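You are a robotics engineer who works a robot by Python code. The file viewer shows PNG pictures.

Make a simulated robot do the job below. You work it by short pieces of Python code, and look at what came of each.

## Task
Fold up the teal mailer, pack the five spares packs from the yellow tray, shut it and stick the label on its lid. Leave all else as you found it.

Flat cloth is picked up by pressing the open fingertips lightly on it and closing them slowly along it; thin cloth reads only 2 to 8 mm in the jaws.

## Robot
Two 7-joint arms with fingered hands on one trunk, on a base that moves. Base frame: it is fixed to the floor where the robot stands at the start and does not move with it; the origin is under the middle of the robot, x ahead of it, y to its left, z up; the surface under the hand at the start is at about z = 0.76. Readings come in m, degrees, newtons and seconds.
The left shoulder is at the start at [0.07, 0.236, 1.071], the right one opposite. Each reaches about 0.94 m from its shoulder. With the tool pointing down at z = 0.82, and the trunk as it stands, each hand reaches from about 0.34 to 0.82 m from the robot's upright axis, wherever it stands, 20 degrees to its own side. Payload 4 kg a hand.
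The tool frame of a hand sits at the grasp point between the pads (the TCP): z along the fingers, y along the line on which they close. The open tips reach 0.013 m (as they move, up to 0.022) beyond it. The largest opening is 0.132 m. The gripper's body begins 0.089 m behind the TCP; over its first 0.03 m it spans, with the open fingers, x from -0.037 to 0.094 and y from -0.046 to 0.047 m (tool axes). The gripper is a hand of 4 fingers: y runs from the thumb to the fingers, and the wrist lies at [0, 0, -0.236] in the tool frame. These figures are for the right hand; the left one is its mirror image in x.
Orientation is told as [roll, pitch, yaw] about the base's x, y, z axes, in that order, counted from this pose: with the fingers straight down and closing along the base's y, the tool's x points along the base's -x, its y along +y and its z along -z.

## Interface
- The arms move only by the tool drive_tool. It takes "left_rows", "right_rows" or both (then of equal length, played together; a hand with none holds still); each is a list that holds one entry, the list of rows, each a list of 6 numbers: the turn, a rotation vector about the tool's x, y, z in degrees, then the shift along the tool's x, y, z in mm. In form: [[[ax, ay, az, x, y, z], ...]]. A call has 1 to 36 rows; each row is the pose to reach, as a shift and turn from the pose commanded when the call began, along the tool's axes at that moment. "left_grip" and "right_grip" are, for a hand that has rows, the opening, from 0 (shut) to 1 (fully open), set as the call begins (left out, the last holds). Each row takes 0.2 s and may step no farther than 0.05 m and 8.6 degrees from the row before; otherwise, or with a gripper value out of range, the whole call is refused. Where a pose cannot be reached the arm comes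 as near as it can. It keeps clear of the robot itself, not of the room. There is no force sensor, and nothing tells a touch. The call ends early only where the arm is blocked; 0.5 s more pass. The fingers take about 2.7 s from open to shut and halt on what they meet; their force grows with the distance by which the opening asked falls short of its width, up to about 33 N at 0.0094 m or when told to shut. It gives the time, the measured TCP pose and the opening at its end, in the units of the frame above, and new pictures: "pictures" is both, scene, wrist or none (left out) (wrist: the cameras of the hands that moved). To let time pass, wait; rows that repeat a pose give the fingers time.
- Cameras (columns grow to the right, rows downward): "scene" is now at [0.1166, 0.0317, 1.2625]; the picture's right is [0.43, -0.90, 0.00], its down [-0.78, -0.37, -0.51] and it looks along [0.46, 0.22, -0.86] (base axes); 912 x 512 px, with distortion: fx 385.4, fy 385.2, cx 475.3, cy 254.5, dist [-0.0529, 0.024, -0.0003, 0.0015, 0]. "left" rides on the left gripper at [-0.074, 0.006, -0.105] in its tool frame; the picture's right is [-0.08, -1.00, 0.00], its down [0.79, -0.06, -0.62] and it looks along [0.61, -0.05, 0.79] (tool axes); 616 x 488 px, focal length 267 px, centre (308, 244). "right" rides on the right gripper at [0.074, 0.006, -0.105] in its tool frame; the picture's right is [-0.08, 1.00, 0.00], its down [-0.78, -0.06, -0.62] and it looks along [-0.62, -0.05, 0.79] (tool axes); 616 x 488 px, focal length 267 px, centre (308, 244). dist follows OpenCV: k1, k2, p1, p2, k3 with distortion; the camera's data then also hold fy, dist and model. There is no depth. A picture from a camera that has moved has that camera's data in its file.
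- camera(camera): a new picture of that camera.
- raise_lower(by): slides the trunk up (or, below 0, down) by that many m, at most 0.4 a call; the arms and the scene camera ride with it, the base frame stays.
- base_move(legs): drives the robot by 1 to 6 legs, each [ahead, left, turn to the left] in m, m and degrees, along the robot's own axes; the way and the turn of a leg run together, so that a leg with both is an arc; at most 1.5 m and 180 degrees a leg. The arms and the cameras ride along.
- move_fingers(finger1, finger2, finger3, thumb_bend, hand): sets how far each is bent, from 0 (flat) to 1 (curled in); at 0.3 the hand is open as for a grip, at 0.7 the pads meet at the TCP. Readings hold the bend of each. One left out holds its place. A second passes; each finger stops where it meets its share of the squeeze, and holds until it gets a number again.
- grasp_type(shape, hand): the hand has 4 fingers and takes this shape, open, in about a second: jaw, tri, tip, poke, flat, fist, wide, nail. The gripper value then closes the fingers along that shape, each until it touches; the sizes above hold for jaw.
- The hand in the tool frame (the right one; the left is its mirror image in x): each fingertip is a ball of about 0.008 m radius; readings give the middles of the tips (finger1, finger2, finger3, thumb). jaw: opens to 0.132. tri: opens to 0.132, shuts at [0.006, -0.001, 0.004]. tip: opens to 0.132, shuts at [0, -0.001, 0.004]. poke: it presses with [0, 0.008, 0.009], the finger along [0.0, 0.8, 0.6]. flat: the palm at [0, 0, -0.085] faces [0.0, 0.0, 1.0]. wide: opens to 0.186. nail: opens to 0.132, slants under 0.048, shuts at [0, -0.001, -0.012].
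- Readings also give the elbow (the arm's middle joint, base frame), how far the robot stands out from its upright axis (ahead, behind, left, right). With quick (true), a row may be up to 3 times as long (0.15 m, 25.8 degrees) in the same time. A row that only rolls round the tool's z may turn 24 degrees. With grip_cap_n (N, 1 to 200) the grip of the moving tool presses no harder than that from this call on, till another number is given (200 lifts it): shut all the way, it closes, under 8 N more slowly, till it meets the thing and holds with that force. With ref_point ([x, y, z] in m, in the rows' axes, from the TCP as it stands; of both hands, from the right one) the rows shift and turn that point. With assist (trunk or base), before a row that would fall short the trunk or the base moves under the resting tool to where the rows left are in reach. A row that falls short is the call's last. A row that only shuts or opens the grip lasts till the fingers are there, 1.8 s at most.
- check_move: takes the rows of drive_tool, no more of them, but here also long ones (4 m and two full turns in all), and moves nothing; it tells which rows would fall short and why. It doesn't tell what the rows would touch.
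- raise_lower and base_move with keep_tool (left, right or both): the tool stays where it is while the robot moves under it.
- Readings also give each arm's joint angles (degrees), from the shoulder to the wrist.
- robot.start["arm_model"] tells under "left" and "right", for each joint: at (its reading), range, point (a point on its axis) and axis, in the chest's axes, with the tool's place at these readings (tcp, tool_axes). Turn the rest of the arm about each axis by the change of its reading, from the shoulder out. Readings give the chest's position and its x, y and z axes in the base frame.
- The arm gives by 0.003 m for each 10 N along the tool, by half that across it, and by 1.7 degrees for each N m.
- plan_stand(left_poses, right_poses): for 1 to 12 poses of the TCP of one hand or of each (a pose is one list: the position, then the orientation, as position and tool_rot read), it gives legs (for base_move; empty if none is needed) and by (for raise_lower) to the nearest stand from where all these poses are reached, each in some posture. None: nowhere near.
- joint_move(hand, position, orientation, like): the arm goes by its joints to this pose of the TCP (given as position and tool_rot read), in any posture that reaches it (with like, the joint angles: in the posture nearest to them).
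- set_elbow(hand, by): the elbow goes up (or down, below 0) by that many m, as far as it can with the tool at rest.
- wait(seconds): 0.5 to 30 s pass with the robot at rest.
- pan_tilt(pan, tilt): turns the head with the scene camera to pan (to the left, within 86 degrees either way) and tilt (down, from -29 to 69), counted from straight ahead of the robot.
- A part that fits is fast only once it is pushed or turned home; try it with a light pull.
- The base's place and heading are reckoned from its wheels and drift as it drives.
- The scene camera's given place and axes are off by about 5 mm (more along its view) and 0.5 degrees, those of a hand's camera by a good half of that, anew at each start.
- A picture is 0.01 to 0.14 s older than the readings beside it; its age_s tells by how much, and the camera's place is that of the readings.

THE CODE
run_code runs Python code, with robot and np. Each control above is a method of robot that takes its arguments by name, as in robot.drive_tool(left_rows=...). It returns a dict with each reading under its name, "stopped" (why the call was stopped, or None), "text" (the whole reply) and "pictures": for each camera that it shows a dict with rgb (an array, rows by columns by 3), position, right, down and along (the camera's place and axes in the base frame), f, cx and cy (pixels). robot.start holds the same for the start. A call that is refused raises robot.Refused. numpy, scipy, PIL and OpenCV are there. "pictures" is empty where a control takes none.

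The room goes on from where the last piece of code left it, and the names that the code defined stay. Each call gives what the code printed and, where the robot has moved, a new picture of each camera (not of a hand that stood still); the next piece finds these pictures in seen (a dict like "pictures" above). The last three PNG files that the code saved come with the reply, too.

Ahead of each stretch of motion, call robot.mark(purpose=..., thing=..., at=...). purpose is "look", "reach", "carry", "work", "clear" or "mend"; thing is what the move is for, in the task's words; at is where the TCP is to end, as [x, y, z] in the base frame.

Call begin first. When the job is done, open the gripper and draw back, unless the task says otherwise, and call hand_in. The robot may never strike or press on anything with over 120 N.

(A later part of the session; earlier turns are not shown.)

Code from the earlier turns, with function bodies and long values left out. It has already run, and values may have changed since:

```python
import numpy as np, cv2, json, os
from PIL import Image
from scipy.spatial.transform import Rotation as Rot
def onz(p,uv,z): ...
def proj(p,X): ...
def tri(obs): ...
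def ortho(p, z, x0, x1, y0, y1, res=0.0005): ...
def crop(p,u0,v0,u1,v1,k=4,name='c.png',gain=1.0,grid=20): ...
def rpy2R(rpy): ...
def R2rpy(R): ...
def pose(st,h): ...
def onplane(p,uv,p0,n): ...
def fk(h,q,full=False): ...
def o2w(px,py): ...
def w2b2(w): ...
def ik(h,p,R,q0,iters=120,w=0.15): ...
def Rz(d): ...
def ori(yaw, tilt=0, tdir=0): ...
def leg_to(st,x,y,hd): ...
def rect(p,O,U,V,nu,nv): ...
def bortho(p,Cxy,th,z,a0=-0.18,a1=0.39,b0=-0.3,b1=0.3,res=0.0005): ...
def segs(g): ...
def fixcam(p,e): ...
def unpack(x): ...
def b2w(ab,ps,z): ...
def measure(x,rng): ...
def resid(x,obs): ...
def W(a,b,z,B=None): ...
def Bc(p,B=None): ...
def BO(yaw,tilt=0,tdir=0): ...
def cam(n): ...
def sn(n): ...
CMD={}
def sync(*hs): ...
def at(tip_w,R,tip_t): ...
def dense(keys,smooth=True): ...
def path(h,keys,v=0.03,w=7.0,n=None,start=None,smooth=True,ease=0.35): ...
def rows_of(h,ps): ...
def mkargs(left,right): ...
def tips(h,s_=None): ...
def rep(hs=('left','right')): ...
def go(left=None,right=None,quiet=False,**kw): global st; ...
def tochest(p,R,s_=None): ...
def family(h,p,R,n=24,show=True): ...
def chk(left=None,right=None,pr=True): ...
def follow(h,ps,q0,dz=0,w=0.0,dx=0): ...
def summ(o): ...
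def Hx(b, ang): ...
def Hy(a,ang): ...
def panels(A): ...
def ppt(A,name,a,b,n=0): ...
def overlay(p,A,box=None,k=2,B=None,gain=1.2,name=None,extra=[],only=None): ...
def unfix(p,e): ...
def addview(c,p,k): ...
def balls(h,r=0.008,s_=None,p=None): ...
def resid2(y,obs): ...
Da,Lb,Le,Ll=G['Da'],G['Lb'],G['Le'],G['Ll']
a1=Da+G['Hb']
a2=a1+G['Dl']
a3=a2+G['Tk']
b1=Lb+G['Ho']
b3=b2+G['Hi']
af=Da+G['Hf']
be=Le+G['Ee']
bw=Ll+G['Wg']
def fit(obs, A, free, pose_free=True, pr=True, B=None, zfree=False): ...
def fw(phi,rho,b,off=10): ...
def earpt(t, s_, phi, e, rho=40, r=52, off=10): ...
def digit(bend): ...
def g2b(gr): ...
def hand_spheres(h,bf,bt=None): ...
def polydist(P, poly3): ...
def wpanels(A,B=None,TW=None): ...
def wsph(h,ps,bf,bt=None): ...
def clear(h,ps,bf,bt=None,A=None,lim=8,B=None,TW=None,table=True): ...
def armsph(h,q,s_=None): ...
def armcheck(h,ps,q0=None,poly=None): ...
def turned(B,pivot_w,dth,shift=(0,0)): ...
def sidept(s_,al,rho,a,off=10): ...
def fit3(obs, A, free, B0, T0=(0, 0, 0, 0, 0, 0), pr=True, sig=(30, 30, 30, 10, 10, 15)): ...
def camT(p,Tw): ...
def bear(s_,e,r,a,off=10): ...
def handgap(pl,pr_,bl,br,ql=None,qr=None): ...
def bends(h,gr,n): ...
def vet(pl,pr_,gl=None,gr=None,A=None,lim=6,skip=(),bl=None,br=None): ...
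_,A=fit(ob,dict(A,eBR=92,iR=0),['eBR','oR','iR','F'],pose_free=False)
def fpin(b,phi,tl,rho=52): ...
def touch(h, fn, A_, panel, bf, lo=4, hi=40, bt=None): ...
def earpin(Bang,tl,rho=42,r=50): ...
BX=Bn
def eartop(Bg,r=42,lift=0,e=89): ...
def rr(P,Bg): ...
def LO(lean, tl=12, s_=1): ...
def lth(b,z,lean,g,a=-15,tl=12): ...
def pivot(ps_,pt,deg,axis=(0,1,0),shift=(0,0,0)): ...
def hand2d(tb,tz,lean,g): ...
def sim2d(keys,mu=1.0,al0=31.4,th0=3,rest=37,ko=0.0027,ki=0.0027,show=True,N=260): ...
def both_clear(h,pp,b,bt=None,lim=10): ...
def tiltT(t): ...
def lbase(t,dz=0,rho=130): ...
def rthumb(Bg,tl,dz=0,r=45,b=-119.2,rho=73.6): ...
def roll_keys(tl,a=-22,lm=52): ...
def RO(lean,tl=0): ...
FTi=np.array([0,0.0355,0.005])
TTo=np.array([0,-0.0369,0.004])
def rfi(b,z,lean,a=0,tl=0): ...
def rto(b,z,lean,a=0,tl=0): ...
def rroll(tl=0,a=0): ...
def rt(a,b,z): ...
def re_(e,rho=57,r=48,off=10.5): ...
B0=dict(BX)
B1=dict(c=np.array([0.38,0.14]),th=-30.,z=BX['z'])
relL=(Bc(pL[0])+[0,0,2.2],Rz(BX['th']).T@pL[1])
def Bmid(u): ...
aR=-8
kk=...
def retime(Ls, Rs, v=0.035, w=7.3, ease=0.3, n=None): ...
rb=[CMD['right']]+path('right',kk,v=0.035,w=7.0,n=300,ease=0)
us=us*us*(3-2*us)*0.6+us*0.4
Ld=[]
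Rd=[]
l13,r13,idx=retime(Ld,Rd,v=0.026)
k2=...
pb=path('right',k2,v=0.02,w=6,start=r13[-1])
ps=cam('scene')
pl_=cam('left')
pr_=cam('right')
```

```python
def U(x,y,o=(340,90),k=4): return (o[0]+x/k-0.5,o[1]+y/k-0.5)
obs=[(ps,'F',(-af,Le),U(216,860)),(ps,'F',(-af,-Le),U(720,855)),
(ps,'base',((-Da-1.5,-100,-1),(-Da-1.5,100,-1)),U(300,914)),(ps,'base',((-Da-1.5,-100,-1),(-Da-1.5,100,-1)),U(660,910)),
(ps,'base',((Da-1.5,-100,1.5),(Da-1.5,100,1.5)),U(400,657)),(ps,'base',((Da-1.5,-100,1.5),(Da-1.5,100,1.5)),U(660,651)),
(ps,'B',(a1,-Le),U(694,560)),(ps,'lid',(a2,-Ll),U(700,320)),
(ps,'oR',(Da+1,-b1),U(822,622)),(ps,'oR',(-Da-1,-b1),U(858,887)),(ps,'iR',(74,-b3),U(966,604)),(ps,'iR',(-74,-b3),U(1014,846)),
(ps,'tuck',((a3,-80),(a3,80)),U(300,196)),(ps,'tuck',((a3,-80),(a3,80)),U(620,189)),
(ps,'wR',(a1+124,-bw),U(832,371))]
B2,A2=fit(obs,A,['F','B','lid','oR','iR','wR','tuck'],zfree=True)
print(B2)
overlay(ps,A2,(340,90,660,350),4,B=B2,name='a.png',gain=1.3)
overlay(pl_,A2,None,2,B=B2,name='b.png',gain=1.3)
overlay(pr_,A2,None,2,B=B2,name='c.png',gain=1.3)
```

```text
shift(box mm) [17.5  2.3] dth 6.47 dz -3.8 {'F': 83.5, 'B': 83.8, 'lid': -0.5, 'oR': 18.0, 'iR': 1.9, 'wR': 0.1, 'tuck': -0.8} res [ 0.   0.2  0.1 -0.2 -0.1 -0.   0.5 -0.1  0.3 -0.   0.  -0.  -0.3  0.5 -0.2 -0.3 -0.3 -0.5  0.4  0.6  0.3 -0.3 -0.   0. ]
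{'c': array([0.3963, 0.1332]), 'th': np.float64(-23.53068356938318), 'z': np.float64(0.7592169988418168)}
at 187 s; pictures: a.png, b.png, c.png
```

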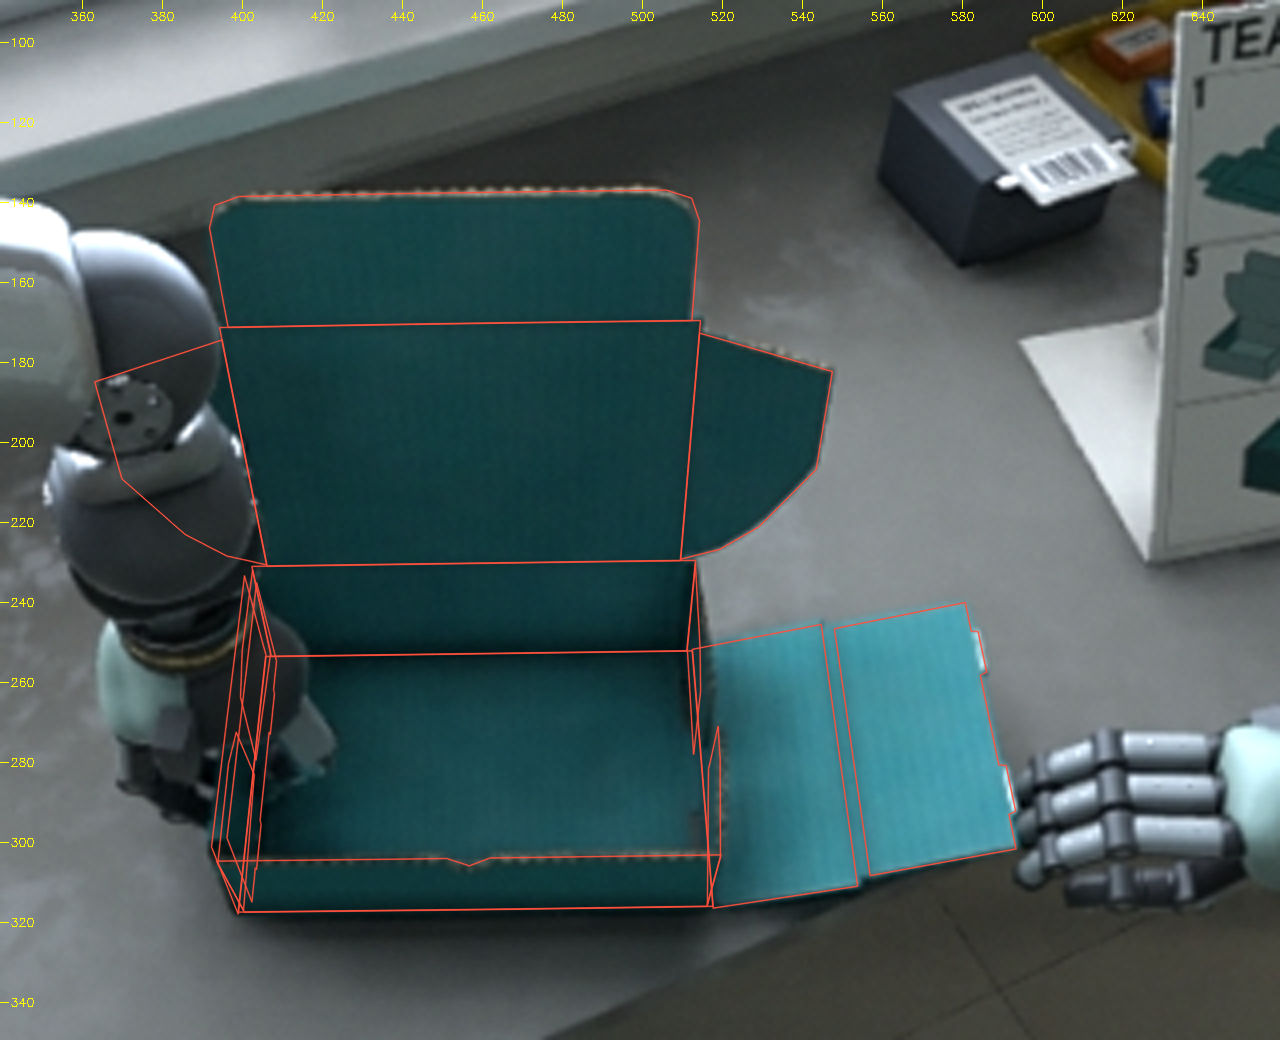

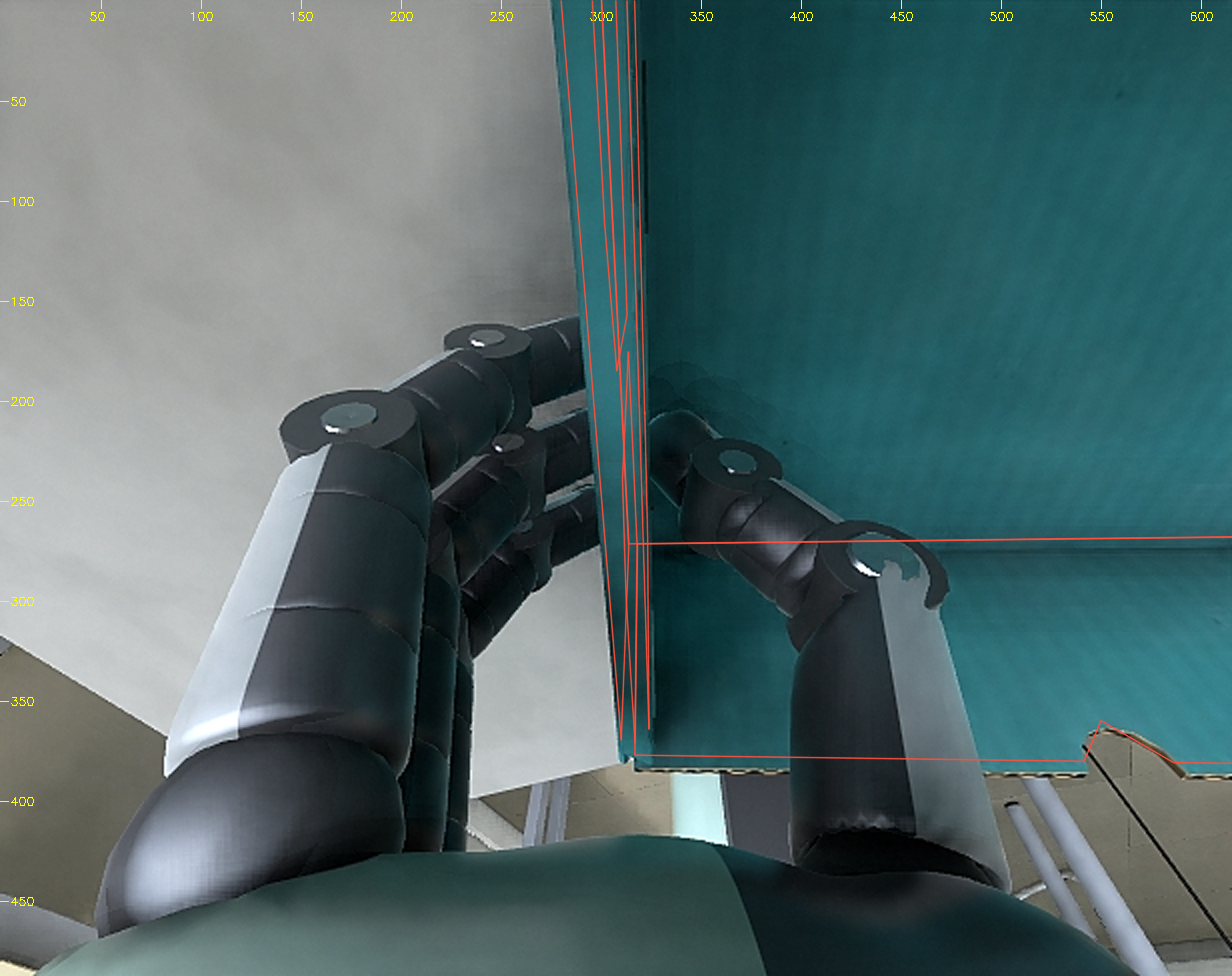

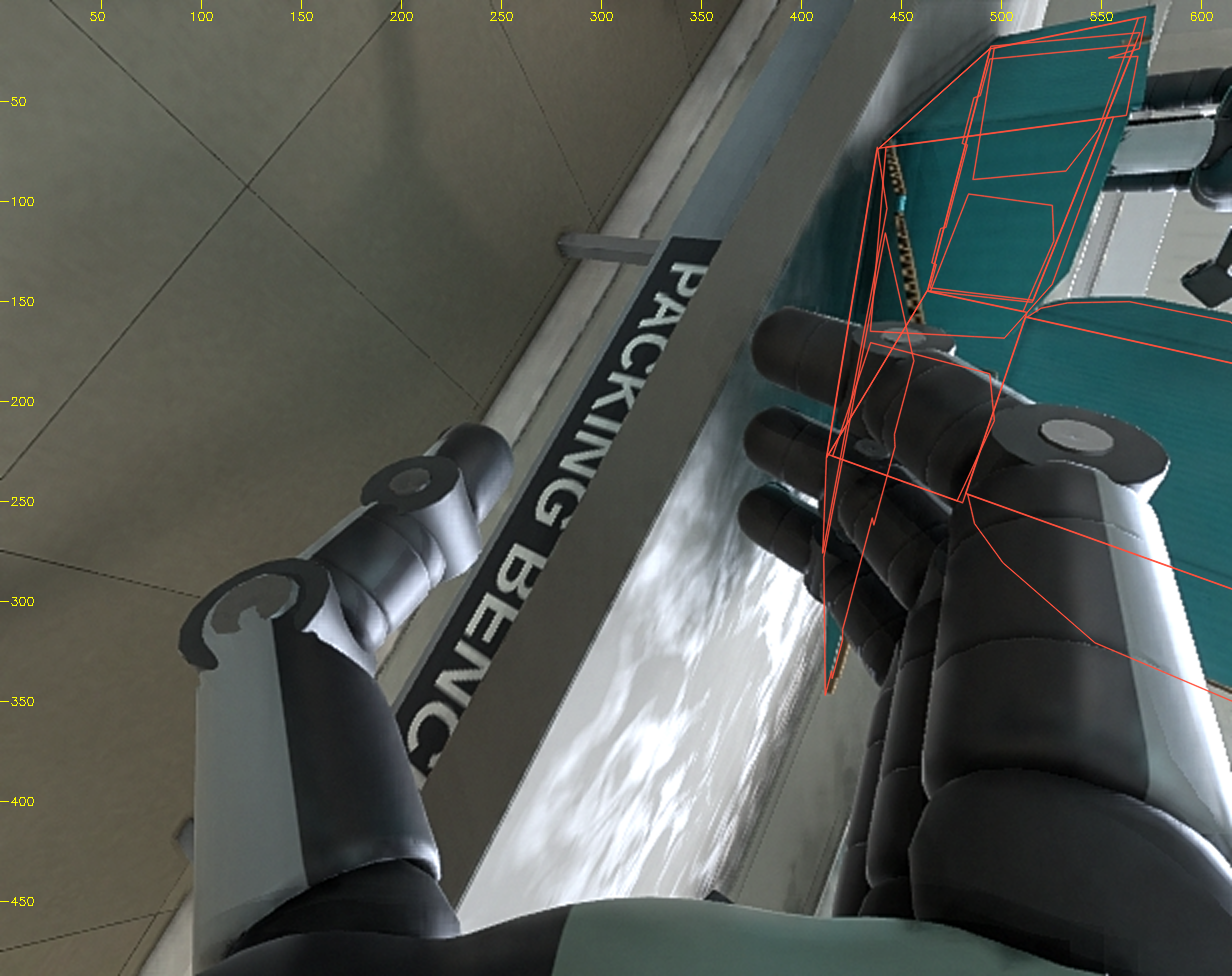

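```python
U2=lambda x,y:(x/2-0.5,y/2-0.5)
obs2=obs+[(pl_,'F',((-af,20),(-af,110)),U2(700,771)),(pl_,'F',((-af,20),(-af,110)),U2(1050,775)),(pl_,'F',(-af,Le),U2(634,770)),
(pl_,'base',((-Da+1.5,-100,1.5),(-Da+1.5,100,1.5)),U2(1000,550)),(pl_,'base',((-Da+1.5,-100,1.5),(-Da+1.5,100,1.5)),U2(1200,548)),
(pr_,'iR',(74,-b3),U2(832,692)),(pr_,'iR',(-74,-b3),U2(888,140)),(pr_,'F',(-af,-Le,-1.5),U2(1143,104))]
B2,A2=fit(obs2,A,['F','B','lid','oR','iR','wR','tuck'],zfree=False)
print(B2)
B3,A3=fit(obs2,A,['F','B','lid','oR','iR','wR','tuck'],zfree=True)
print(B3)
overlay(ps,A2,(340,90,660,350),4,B=B2,name='a.png',gain=1.3)
overlay(pl_,A2,None,2,B=B2,name='b.png',gain=1.3)
overlay(pr_,A2,(380,0,616,360),3,B=B2,name='c.png',gain=1.5)
```

```text
shift(box mm) [15.6  2.2] dth 6.2 dz -0.0 {'F': 84.7, 'B': 84.2, 'lid': -0.5, 'oR': 20.1, 'iR': -9.1, 'wR': -0.5, 'tuck': 0.1} res [ -0.7  -0.9   0.1  -0.7  -0.   -0.3   0.9  -0.    0.7  -0.    0.6  -0.1  -0.   -0.2  -0.2  -0.4   0.6   2.    0.9   3.2   0.4  -0.4   0.7  -0.1  -0.   -1.2
  -1.1  -0.1  -0.2  -0.5 -10.2  -1.    1.  103.2   1.3   0.3]
{'c': array([0.3946, 0.1341]), 'th': np.float64(-23.804912605794254), 'z': np.float64(0.7630000045103111)}
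shift(box mm) [14.9  2.2] dth 6.4 dz -0.8 {'F': 84.6, 'B': 83.4, 'lid': 0.2, 'oR': 20.3, 'iR': -8.9, 'wR': -0.2, 'tuck': -0.4} res [ -0.5  -0.1   0.2  -0.3  -0.6  -0.6   0.4  -0.4   0.4  -0.    0.2  -0.   -0.3  -0.   -0.2  -0.3   0.3   1.9   0.9   3.1   0.3  -0.3   0.4  -0.1   0.3  -0.5
  -0.4  -0.4  -0.1  -0.2  -9.9  -1.4   1.  103.8  -0.1  -0.3]
{'c': array([0.394 , 0.1344]), 'th': np.float64(-23.603874957110165), 'z': np.float64(0.762209905303806)}
at 187 s; pictures: a.png, b.png, c.png
```

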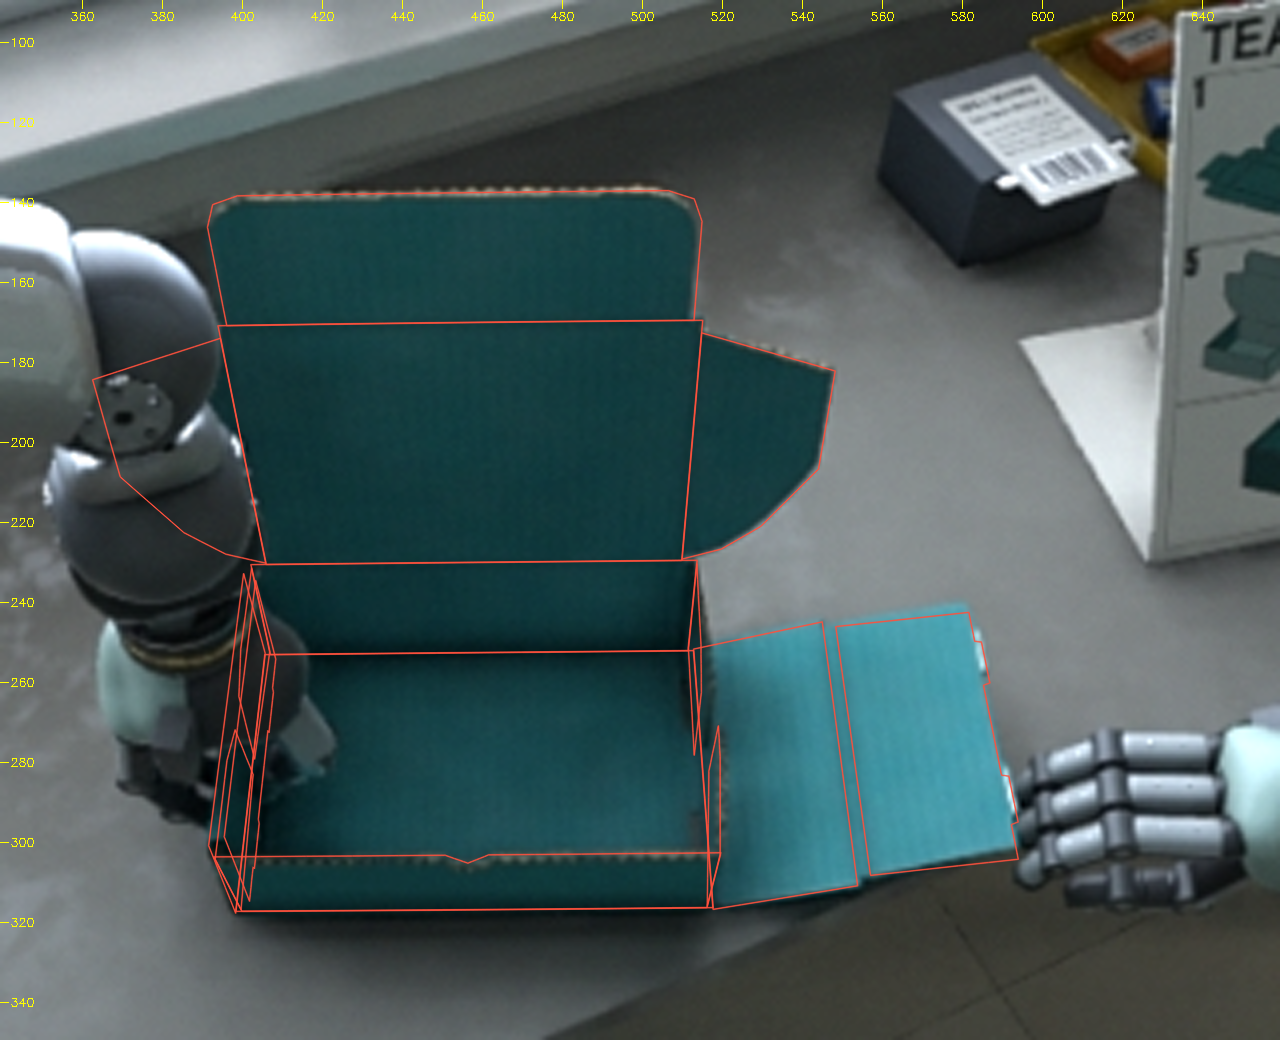

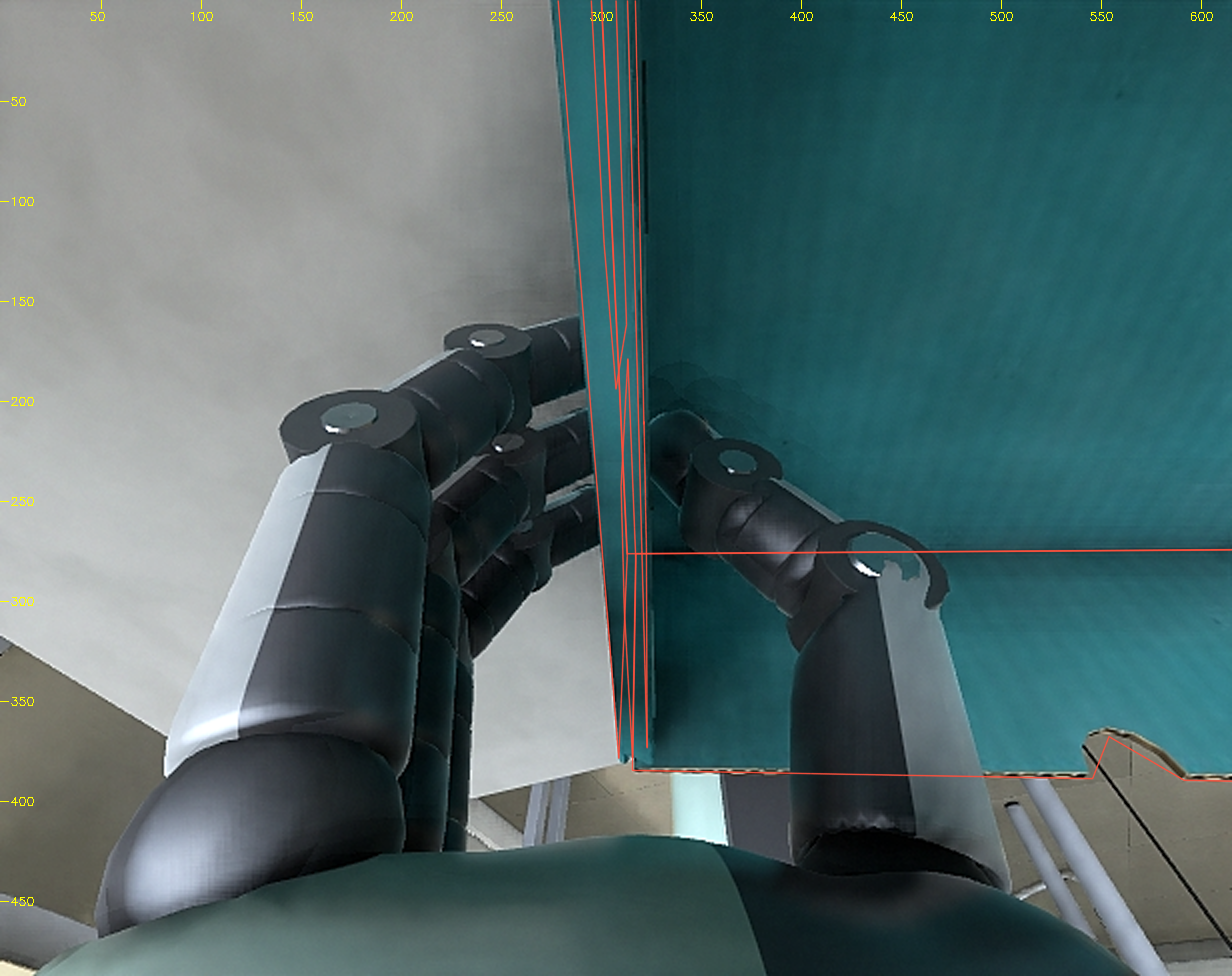

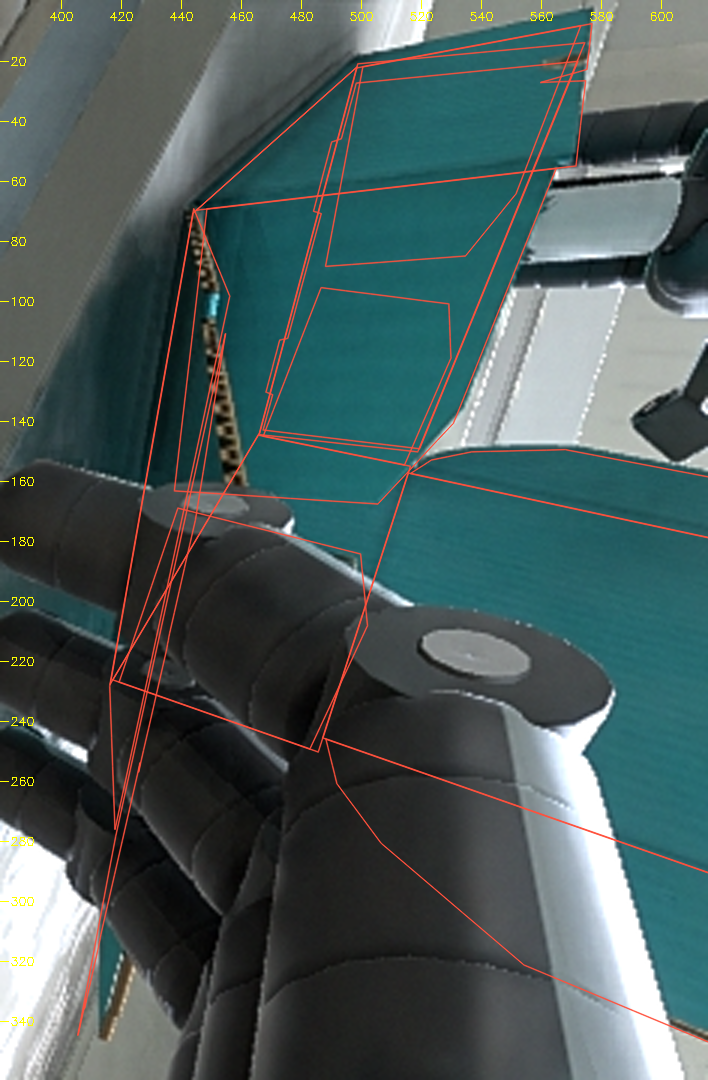

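```python
obs2=[o for o in obs2 if not(o[0] is pr_ and o[1]=='iR' and o[2][0]==-74)]
obs2+=[(pr_,'oR',(-Da-1,-Lb),U2(888,140)),
(ps,'eFR',((-Da-70,-Le),(-Da-66,-(be-22))),U(724,800)),(ps,'eFR',((-Da-70,-Le),(-Da-66,-(be-22))),U(724,775)),
(pr_,'eFR',((-Da-70,-Le,-1),(-Da-66,-(be-22),-1)),(380+530/3-.5,250/3-.5))]
B2,A2=fit(obs2,A,['F','B','lid','oR','iR','wR','tuck','eFR'],zfree=False)
print(B2)
BX.update(B2); A.update(A2)
overlay(ps,A,(480,200,600,330),8,name='a.png',gain=1.5)
crop(ps,480,200,600,330,8,'b.png',1.8)
rep()
print(np.round(W(-8,-268,24),3), np.round(W(-8,-325,-35),3))
```

```text
shift(box mm) [15.7  2.5] dth 6.37 dz -0.0 {'F': 84.5, 'B': 84.7, 'lid': -0.9, 'oR': 17.7, 'iR': 1.4, 'wR': -0.2, 'tuck': -0.3, 'eFR': 82.4} res [-0.7 -0.7  0.  -0.8 -0.1 -0.1  0.9  0.1  0.4 -0.   0.2 -0.  -0.1  0.3 -0.  -0.1  0.2 -0.4  0.8  1.   0.3 -0.3  0.4 -0.1 -0.5 -1.4 -1.2  0.4  0.  -0.1 -0.1
  1.7  1.   0.7  0.3  0.2 -0.2  0.2  2.1]
{'c': array([0.3949, 0.1344]), 'th': np.float64(-23.62838977869846), 'z': np.float64(0.763000004596509)}
t 187.3 stopped None trunk 1.2734
left tcp(box) [-17.7 118.5  32.9] err mm [ 2.4 -2.8 -0.3] deg [-0.1  0.   0.3] w 0.0194 bend [0.68, 0.7, 0.71, 0.68]
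   tips [[7.4, 126.2, 28.5], [-15.9, 126.9, 27.0], [-39.2, 127.5, 28.0], [-19.5, 104.9, 27.3]] q [93.0, 23.2, -125.9, 95.6, -56.0, -5.4, -115.4]
right tcp(box) [ -55.2 -303.7   -3.4] err mm [ 2.4 -2.2 -2.2] deg [-0.3  0.2  0.4] w 0.0544 bend [0.54, 0.54, 0.54, 0.53]
   tips [[-74.5, -276.6, 22.1], [-52.8, -280.0, 22.7], [-29.7, -282.7, 22.1], [-57.0, -322.9, -35.1]] q [58.5, 60.0, -102.7, 75.8, -23.2, 44.5, 29.9]
[ 0.28  -0.108  0.787] [ 0.257 -0.16   0.728]
at 187 s; pictures: a.png, b.png
```

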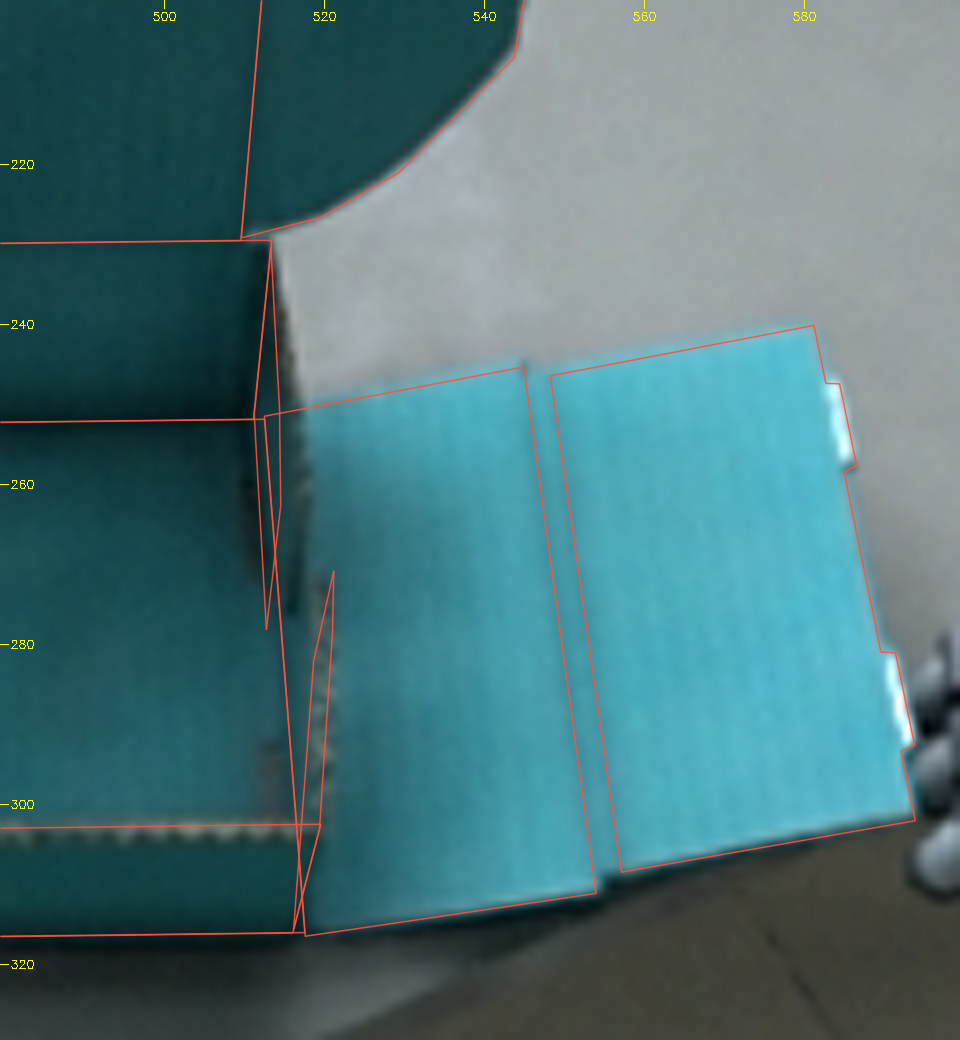

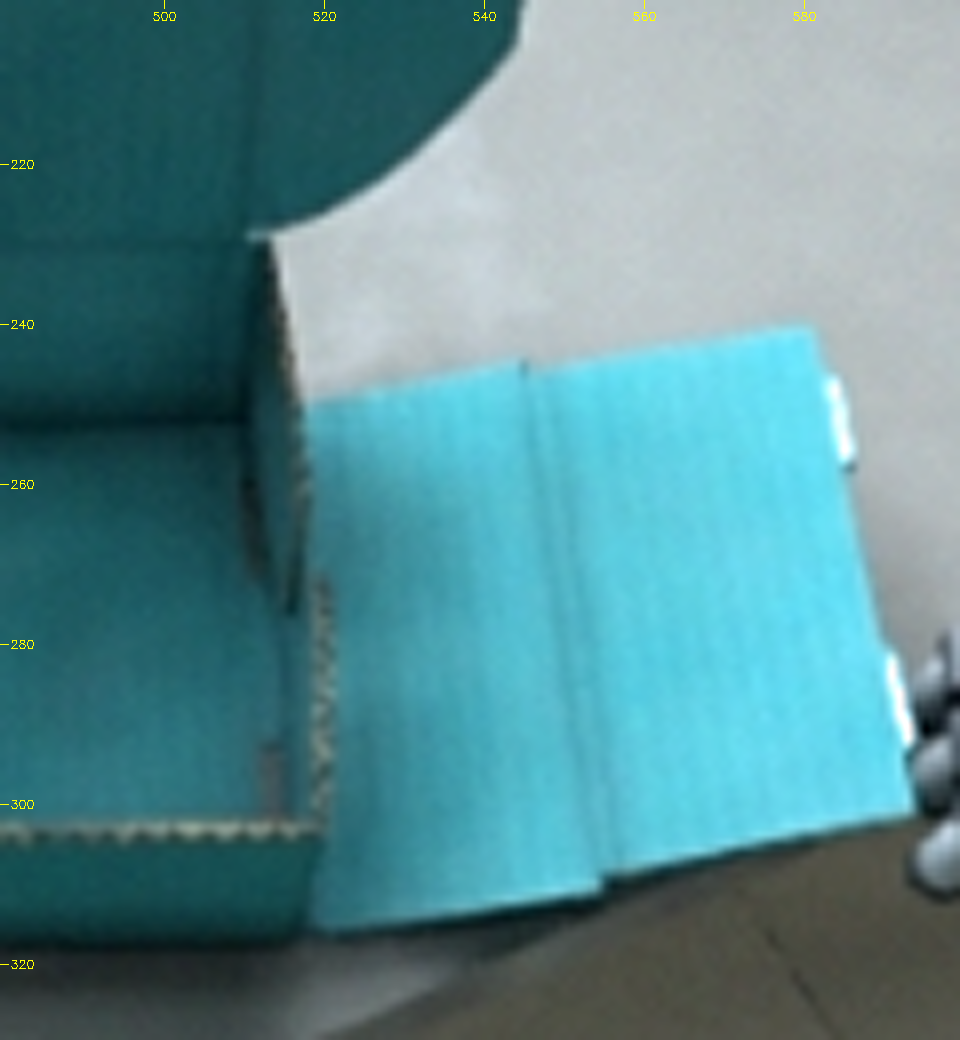

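```python
def inn(b,z,l): return (b-72.4*np.cos(np.radians(l)),z+72.4*np.sin(np.radians(l)),l,0.41)
KR=[(280,23,55,.41),(264,23,55,.41),(255,42,55,.41),(243,70,53,.41),(215,98,50,.41),(180,116,49,.41),(141,121,50,.41),inn(152,65,52),inn(133,62,50)]+[inn(131,61,le) for le in (42,32,22,13,5)]
print(np.round(KR,0).tolist())
res={}
for mu in (0.4,0.8,1.2): res[mu]=sim2d(KR,mu,al0=17.7,th0=1.4,rest=20,ko=0.004,ki=0.004)
def draw2d(keys,out,name):
    im=np.full((2*3*200,7*250,3),255,np.uint8)
    for i,(k,o) in enumerate(zip(keys,[(0,17.7,1.4)]+out)):
        ox=(i%7)*250; oy=(i//7)*400
        f=lambda p:(int(ox+(p[0]-40)*0.75),int(oy+300-p[1]*0.75))
        P,r=hand2d(*k)
        for p_,r_ in zip(P,r): cv2.circle(im,f(p_),int(r_*0.75),(120,120,120),1)
        e=lambda d:np.array([np.cos(np.radians(d)),np.sin(np.radians(d))]); al,th=o[1],o[2]
        H=np.array([120.,0]);F1=H+73*e(al);F2_=F1+6.8*e(al+th/2);F3=F2_+71*e(al+th)
        for p_,q_ in (((40,0),H),(H,F1),(F1,F2_),(F2_,F3),((117,2),(117,70))): cv2.line(im,f(p_),f(q_),(0,130,130),2)
    Image.fromarray(im[:800]).save(name)
draw2d(KR,res[0.8],'a.png')
```

```text
[[280.0, 23.0, 55.0, 0.0], [264.0, 23.0, 55.0, 0.0], [255.0, 42.0, 55.0, 0.0], [243.0, 70.0, 53.0, 0.0], [215.0, 98.0, 50.0, 0.0], [180.0, 116.0, 49.0, 0.0], [141.0, 121.0, 50.0, 0.0], [107.0, 122.0, 52.0, 0.0], [86.0, 117.0, 50.0, 0.0], [77.0, 109.0, 42.0, 0.0], [70.0, 99.0, 32.0, 0.0], [64.0, 88.0, 22.0, 0.0], [60.0, 77.0, 13.0, 0.0], [59.0, 67.0, 5.0, 0.0]]
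mu 0.4 [(1, 18, 1, [0, 0], None), (2, 24, 4, [0.0, 0.4], (78, 29, np.float64(1.0))), (3, 30, 13, [0.0, 0.4], (77, 30, np.float64(1.0))), (4, 38, 28, [0.0, 0.6], (71, 31, np.float64(1.0))), (5, 48, 44, [0.0, 1.0], (54, 35, np.float64(1.0))), (6, 58, 62, [0.0, 1.3], (54, 35, np.float64(1.0))), (7, 71, 66, [2.0, 0.6], (56, 35, np.float64(1.0))), (8, 86, 58, [2.9, 0.4], (51, 35, np.float64(1.0))), (9, 89, 66, [1.6, 1.6], (50, 35, np.float64(1.0))), (10, 89, 78, [0.3, 1.8], (50, 35, np.float64(1.0))), (11, 89, 91, [0.0, 2.0], (52, 35, np.float64(1.0))), (12, 89, 101, [0.0, 2.1], (54, 35, np.float64(1.0))), (13, 89, 111, [0.5, 2.2], (57, 35, np.float64(1.0)))]
mu 0.8 [(1, 18, 1, [0, 0], None), (2, 24, 4, [0.0, 0.7], (78, 29, np.float64(1.0))), (3, 31, 13, [0.0, 0.3], (77, 30, np.float64(1.0))), (4, 37, 29, [0.0, 0.5], (72, 31, np.float64(1.0))), (5, 46, 47, [0.0, 1.0], (55, 35, np.float64(1.0))), (6, 56, 65, [0.0, 1.3], (56, 35, np.float64(1.0))), (7, 71, 66, [1.8, 0.6], (56, 35, np.float64(1.0))), (8, 86, 58, [3.1, 0.4], (51, 35, np.float64(1.0))), (9, 88, 67, [2.3, 1.7], (50, 35, np.float64(1.0))), (10, 89, 79, [1.0, 1.9], (51, 35, np.float64(1.0))), (11, 90, 90, [0.0, 2.0], (51, 35, np.float64(1.0))), (12, 91, 100, [0.0, 2.2], (52, 35, np.float64(1.0))), (13, 91, 109, [0.0, 2.2], (54, 35, np.float64(1.0)))]
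mu 1.2 [(1, 18, 1, [0, 0], None), (2, 23, 6, [0.0, 3.3], (78, 29, np.float64(1.0))), (3, 29, 16, [0.0, 0.2], (77, 30, np.float64(1.0))), (4, 36, 32, [0.0, 0.4], (72, 31, np.float64(1.0))), (5, 44, 50, [0.0, 1.0], (57, 35, np.float64(1.0))), (6, 55, 67, [0.0, 1.3], (57, 35, np.float64(1.0))), (7, 71, 67, [2.6, 0.6], (57, 35, np.float64(1.0))), (8, 86, 59, [3.3, 0.4], (51, 35, np.float64(1.0))), (9, 88, 67, [2.7, 1.6], (50, 35, np.float64(1.0))), (10, 89, 79, [1.3, 1.9], (51, 35, np.float64(1.0))), (11, 90, 90, [0.0, 2.0], (52, 35, np.float64(1.0))), (12, 91, 100, [0.0, 2.2], (52, 35, np.float64(1.0))), (13, 91, 109, [0.0, 2.2], (54, 35, np.float64(1.0)))]
at 187 s; pictures: a.png
```

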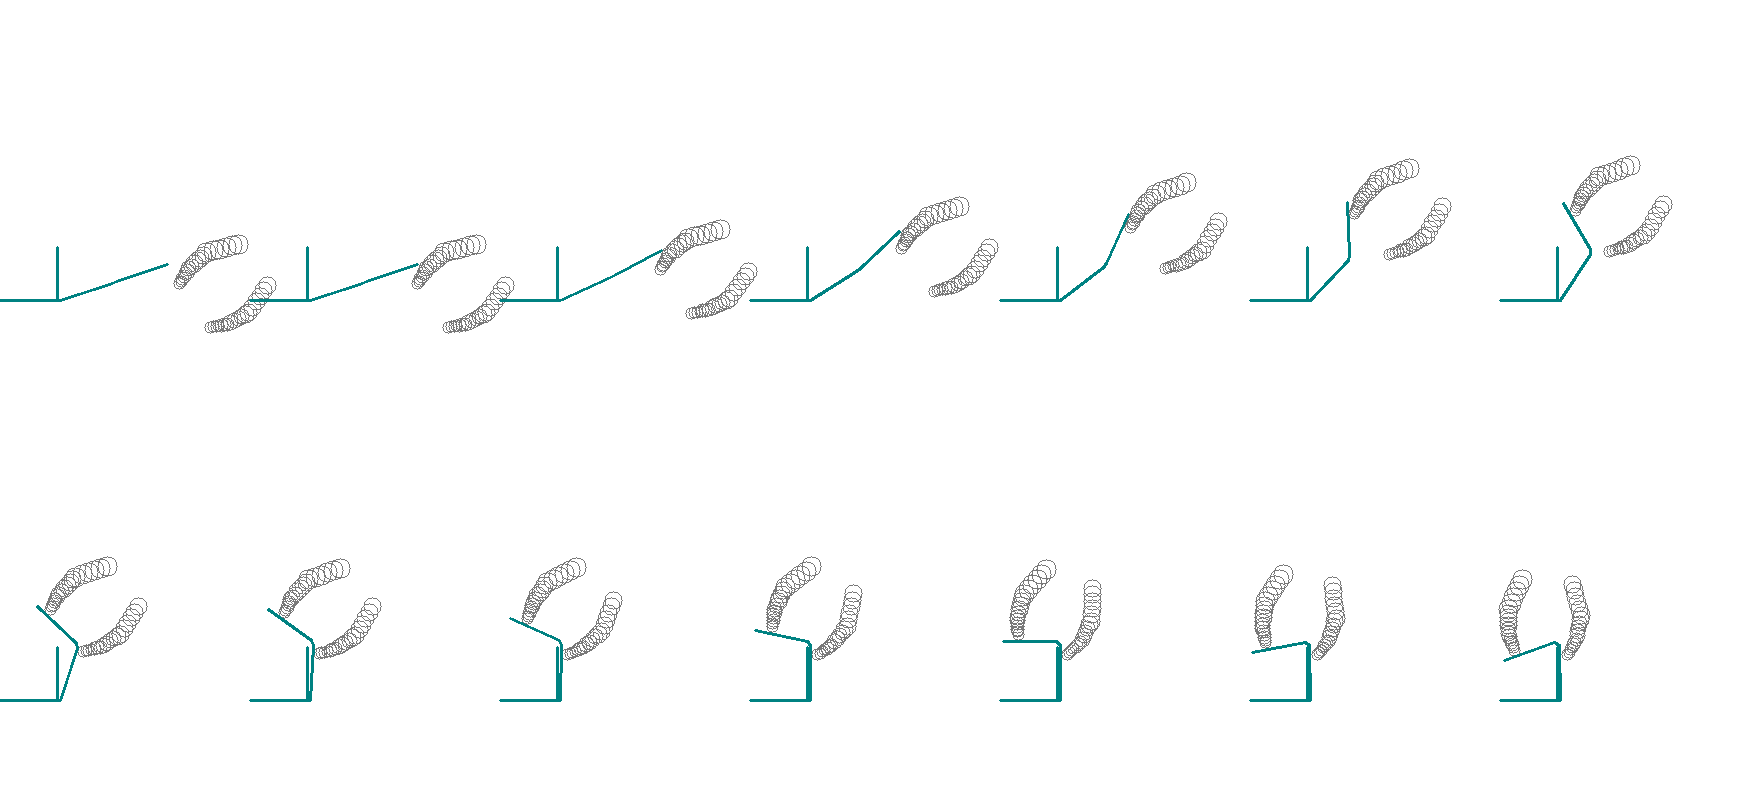

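```python
for db,dz in ((0,0),(3,-3),(-3,3),(4,3)):
    K=[(280,23,55,.41)]+[(b+db,z+dz,l,.41) for b,z,l in ((267,24,55),(259,45,55),(245,72,53),(216,99,50),(180,116,49),(141,121,50))]
    print(db,dz); sim2d(K,1.0,al0=17.7,th0=1.4,rest=20,ko=0.004,ki=0.004)
kR1=[rfi(268,25,55,-50),rfi(260,45,55,-42),rfi(245,72,53,-29),rfi(216,99,50,-15),rfi(180,116,49,-10),rfi(141,121,50,-10),rto(152,65,52,-10),rto(134,62,50,-10)]
rA=path('right',kR1,v=0.018,w=5); print(len(rA))
vet(None,rA,A={k:v for k,v in A.items()},skip=('oR','iR'),lim=8)
# table edge clearance of the thumb
for p in rA[:8]:
    N,P,r=wsph('right',p,0.54); m=[('th' in n) for n in N]; P=P[m]; r=r[m]
    d=np.hypot(np.maximum(0,0.248-P[:,0]),np.maximum(0,P[:,2]-0.761))-r; print(round(d.min()*1000),end=' ')
```

```text
0 0
mu 1.0 [(1, 18, 1, [0, 0], None), (2, 23, 4, [0.0, 0.7], (77, 31, np.float64(1.0))), (3, 29, 14, [0.0, 0.3], (76, 31, np.float64(1.0))), (4, 36, 31, [0.0, 0.6], (70, 32, np.float64(1.0))), (5, 44, 51, [0.0, 1.1], (57, 35, np.float64(1.0))), (6, 54, 67, [0.0, 1.3], (57, 35, np.float64(1.0)))]
3 -3
mu 1.0 [(1, 18, 1, [0, 0], None), (2, 22, 2, [0.0, 1.1], (79, 31, np.float64(1.0))), (3, 27, 14, [0.0, 0.8], (78, 31, np.float64(1.0))), (4, 34, 32, [0.0, 0.6], (70, 32, np.float64(1.0))), (5, 41, 53, [0.0, 1.1], (57, 35, np.float64(1.0))), (6, 51, 71, [0.0, 1.4], (57, 35, np.float64(1.0)))]
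-3 3
mu 1.0 [(1, 18, 1, [0.0, 1.1], (79, 30, np.float64(1.0))), (2, 24, 6, [0.0, 1.5], (78, 30, np.float64(1.0))), (3, 30, 16, [0.0, 0.3], (76, 31, np.float64(1.0))), (4, 37, 32, [0.0, 0.5], (70, 32, np.float64(1.0))), (5, 46, 50, [0.0, 1.0], (58, 35, np.float64(1.0))), (6, 57, 64, [0.0, 1.2], (59, 35, np.float64(1.0)))]
4 3
mu 1.0 [(1, 18, 1, [0, 0], None), (2, 22, 3, [0.0, 1.2], (79, 32, np.float64(1.0))), (3, 28, 15, [0.0, 0.3], (75, 33, np.float64(1.0))), (4, 35, 32, [0.0, 0.6], (71, 33, np.float64(1.0))), (5, 42, 50, [0.0, 1.0], (62, 35, np.float64(1.0))), (6, 51, 68, [0.0, 1.2], (63, 35, np.float64(1.0)))]
17
right err 0.000 margins [ 96.  70.  41.  53.  47.  66. 127.] end [ 72.  47. -99.  91. -33.  25.  45.] arm-obstacle mm 202
   right 4 {'table': ('th.2', -1.9)}
   right 15 {'eFR': ('th.2', 4.7)}
   right 16 {'eFR': ('th.2', -5.1)}
hand gap (147, 'th.0', 'f1.2', 16)
CHECK 0 17 every row is in reach
21 13 7 0 -1 12 25 36
at 187 s; pictures: scene
```

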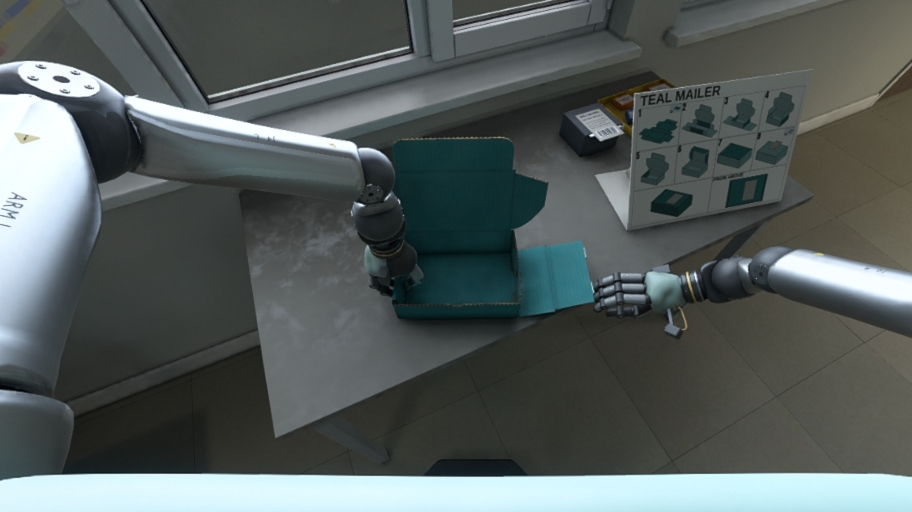

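```python
kR1=[rfi(268,25,55,-50),rfi(260,45,55,-50),rfi(245,73,52,-46),rfi(216,99,50,-29),rfi(180,116,49,-15),rfi(141,121,50,-10),rto(152,65,52,-10),rto(135,62,50,-10)]
rA=path('right',kR1,v=0.017,w=5); print(len(rA))
ds=[]
for p in rA[:9]:
    N,P,r=wsph('right',p,0.54); m=[('th' in n) for n in N]; P=P[m]; r=r[m]
    d=np.hypot(np.maximum(0,0.248-P[:,0]),np.maximum(0,P[:,2]-0.761))-r; ds.append(round(d.min()*1000))
print(ds)
t=chk(None,rA)
if min(ds)>=5 and 'every row' in t:
    robot.mark(purpose='work',thing='right side wall of the teal mailer',at=[float(x) for x in rA[-1][0]])
    go(None,rA)
    ps=cam('scene'); pr_=cam('right'); pl_=cam('left')
    crop(ps,360,120,660,350,4,'a.png',1.4)
```

```text
18
[19, 14, 12, 10, 8, 14, 24, 33, 42]
CHECK 0 18 every row is in reach
t 191.4 stopped None trunk 1.2674
right tcp(box) [  -8.1 -115.7   95.1] err mm [ 1.9 -1.3  2.3] deg [-0.2  0.1  0. ] w 0.0545 bend [0.53, 0.54, 0.54, 0.53]
   tips [[-30.9, -88.8, 118.8], [-8.1, -90.2, 118.0], [15.4, -89.4, 117.8], [-7.8, -137.6, 65.2]] q [74.2, 47.6, -102.0, 91.9, -31.8, 25.1, 47.0]
at 191 s; pictures: scene, right, a.png
```

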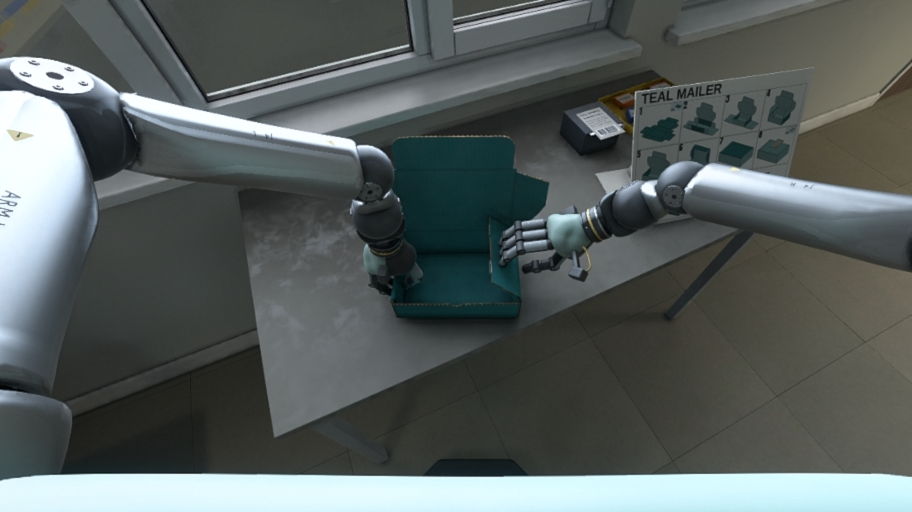

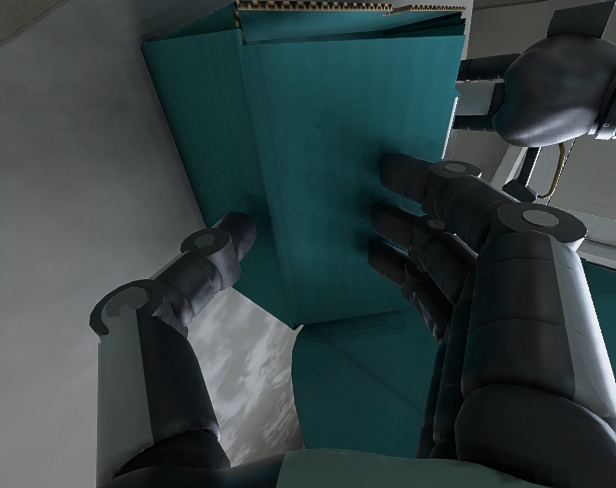

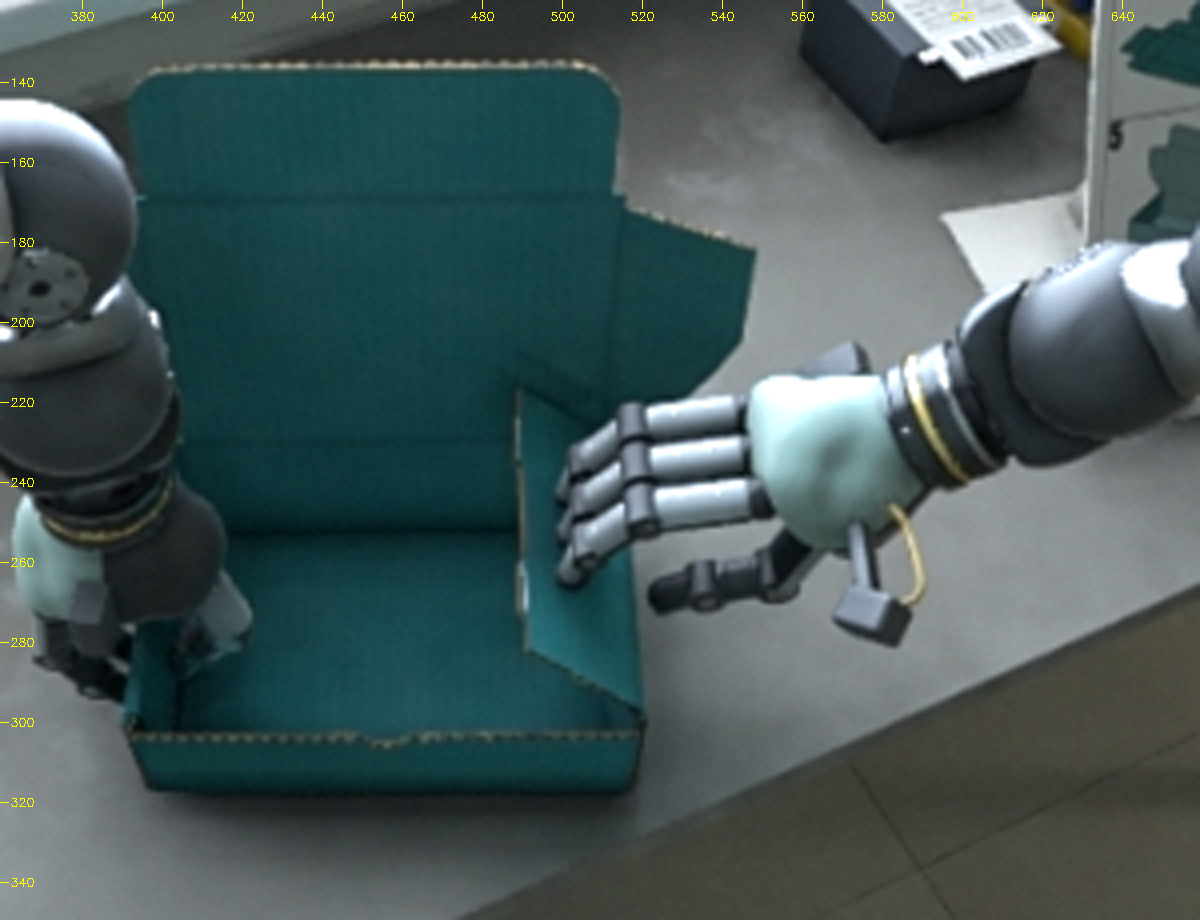

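```python
Ux=lambda x,y:U(x,y,(360,120),4)
ob=[(ps,'F',(-af,Le),Ux(130,736)),(ps,'base',((-Da-1.5,-100,-1),(-Da-1.5,100,-1)),Ux(200,793)),(ps,'base',((-Da-1.5,-100,-1),(-Da-1.5,100,-1)),Ux(600,793)),
(ps,'F',((-af,-100),(-af,-20)),Ux(560,734)),
(ps,'base',((Da-1.5,-100,1.5),(Da-1.5,100,1.5)),Ux(300,531)),(ps,'base',((Da-1.5,-100,1.5),(Da-1.5,100,1.5)),Ux(480,529)),(ps,'lid',(a2,-Ll),Ux(624,196)),
(ps,'iR',(74,-b3),Ux(519,392)),(ps,'iR',(-74,-b3),Ux(527,648)),
(pr_,'oR',(-Da-1,-Lb,-1.5),(141,43)),(pr_,'oR',(-Da-1,-b1,-1.5),(241,29)),(pr_,'oR',(Da+1,-b1,-1.5),(294,330)),(pr_,'iR',(-74,-b3,-1.5),(464,36))]
B2,A2=fit(ob,dict(A,oR=86,iR=58),['F','B','oR','iR'])
overlay(pr_,A2,None,2,B=B2,name='a.png',gain=1.5,only=['oR','iR','F','base','wR','lid'])
overlay(pl_,A2,None,2,B=B2,name='b.png',gain=1.5,only=['oL','iL','F','base'])
print(B2)
```

```text
shift(box mm) [-0.5 -0. ] dth -1.37 dz 0.0 {'F': 83.0, 'B': 84.4, 'oR': 91.5, 'iR': 48.3} res [-0.5 -0.9  1.4  0.3 -0.8  0.8 -0.1  1.2 -0.1 -0.7 -0.4 -2.2  1.3  0.1  0.7 -0.5  0.9 -3.6 -2.3  0.3 -2.4]
{'c': array([0.3944, 0.1345]), 'th': np.float64(-25.001872240643916), 'z': np.float64(0.7630000057546464)}
at 191 s; pictures: a.png, b.png
```

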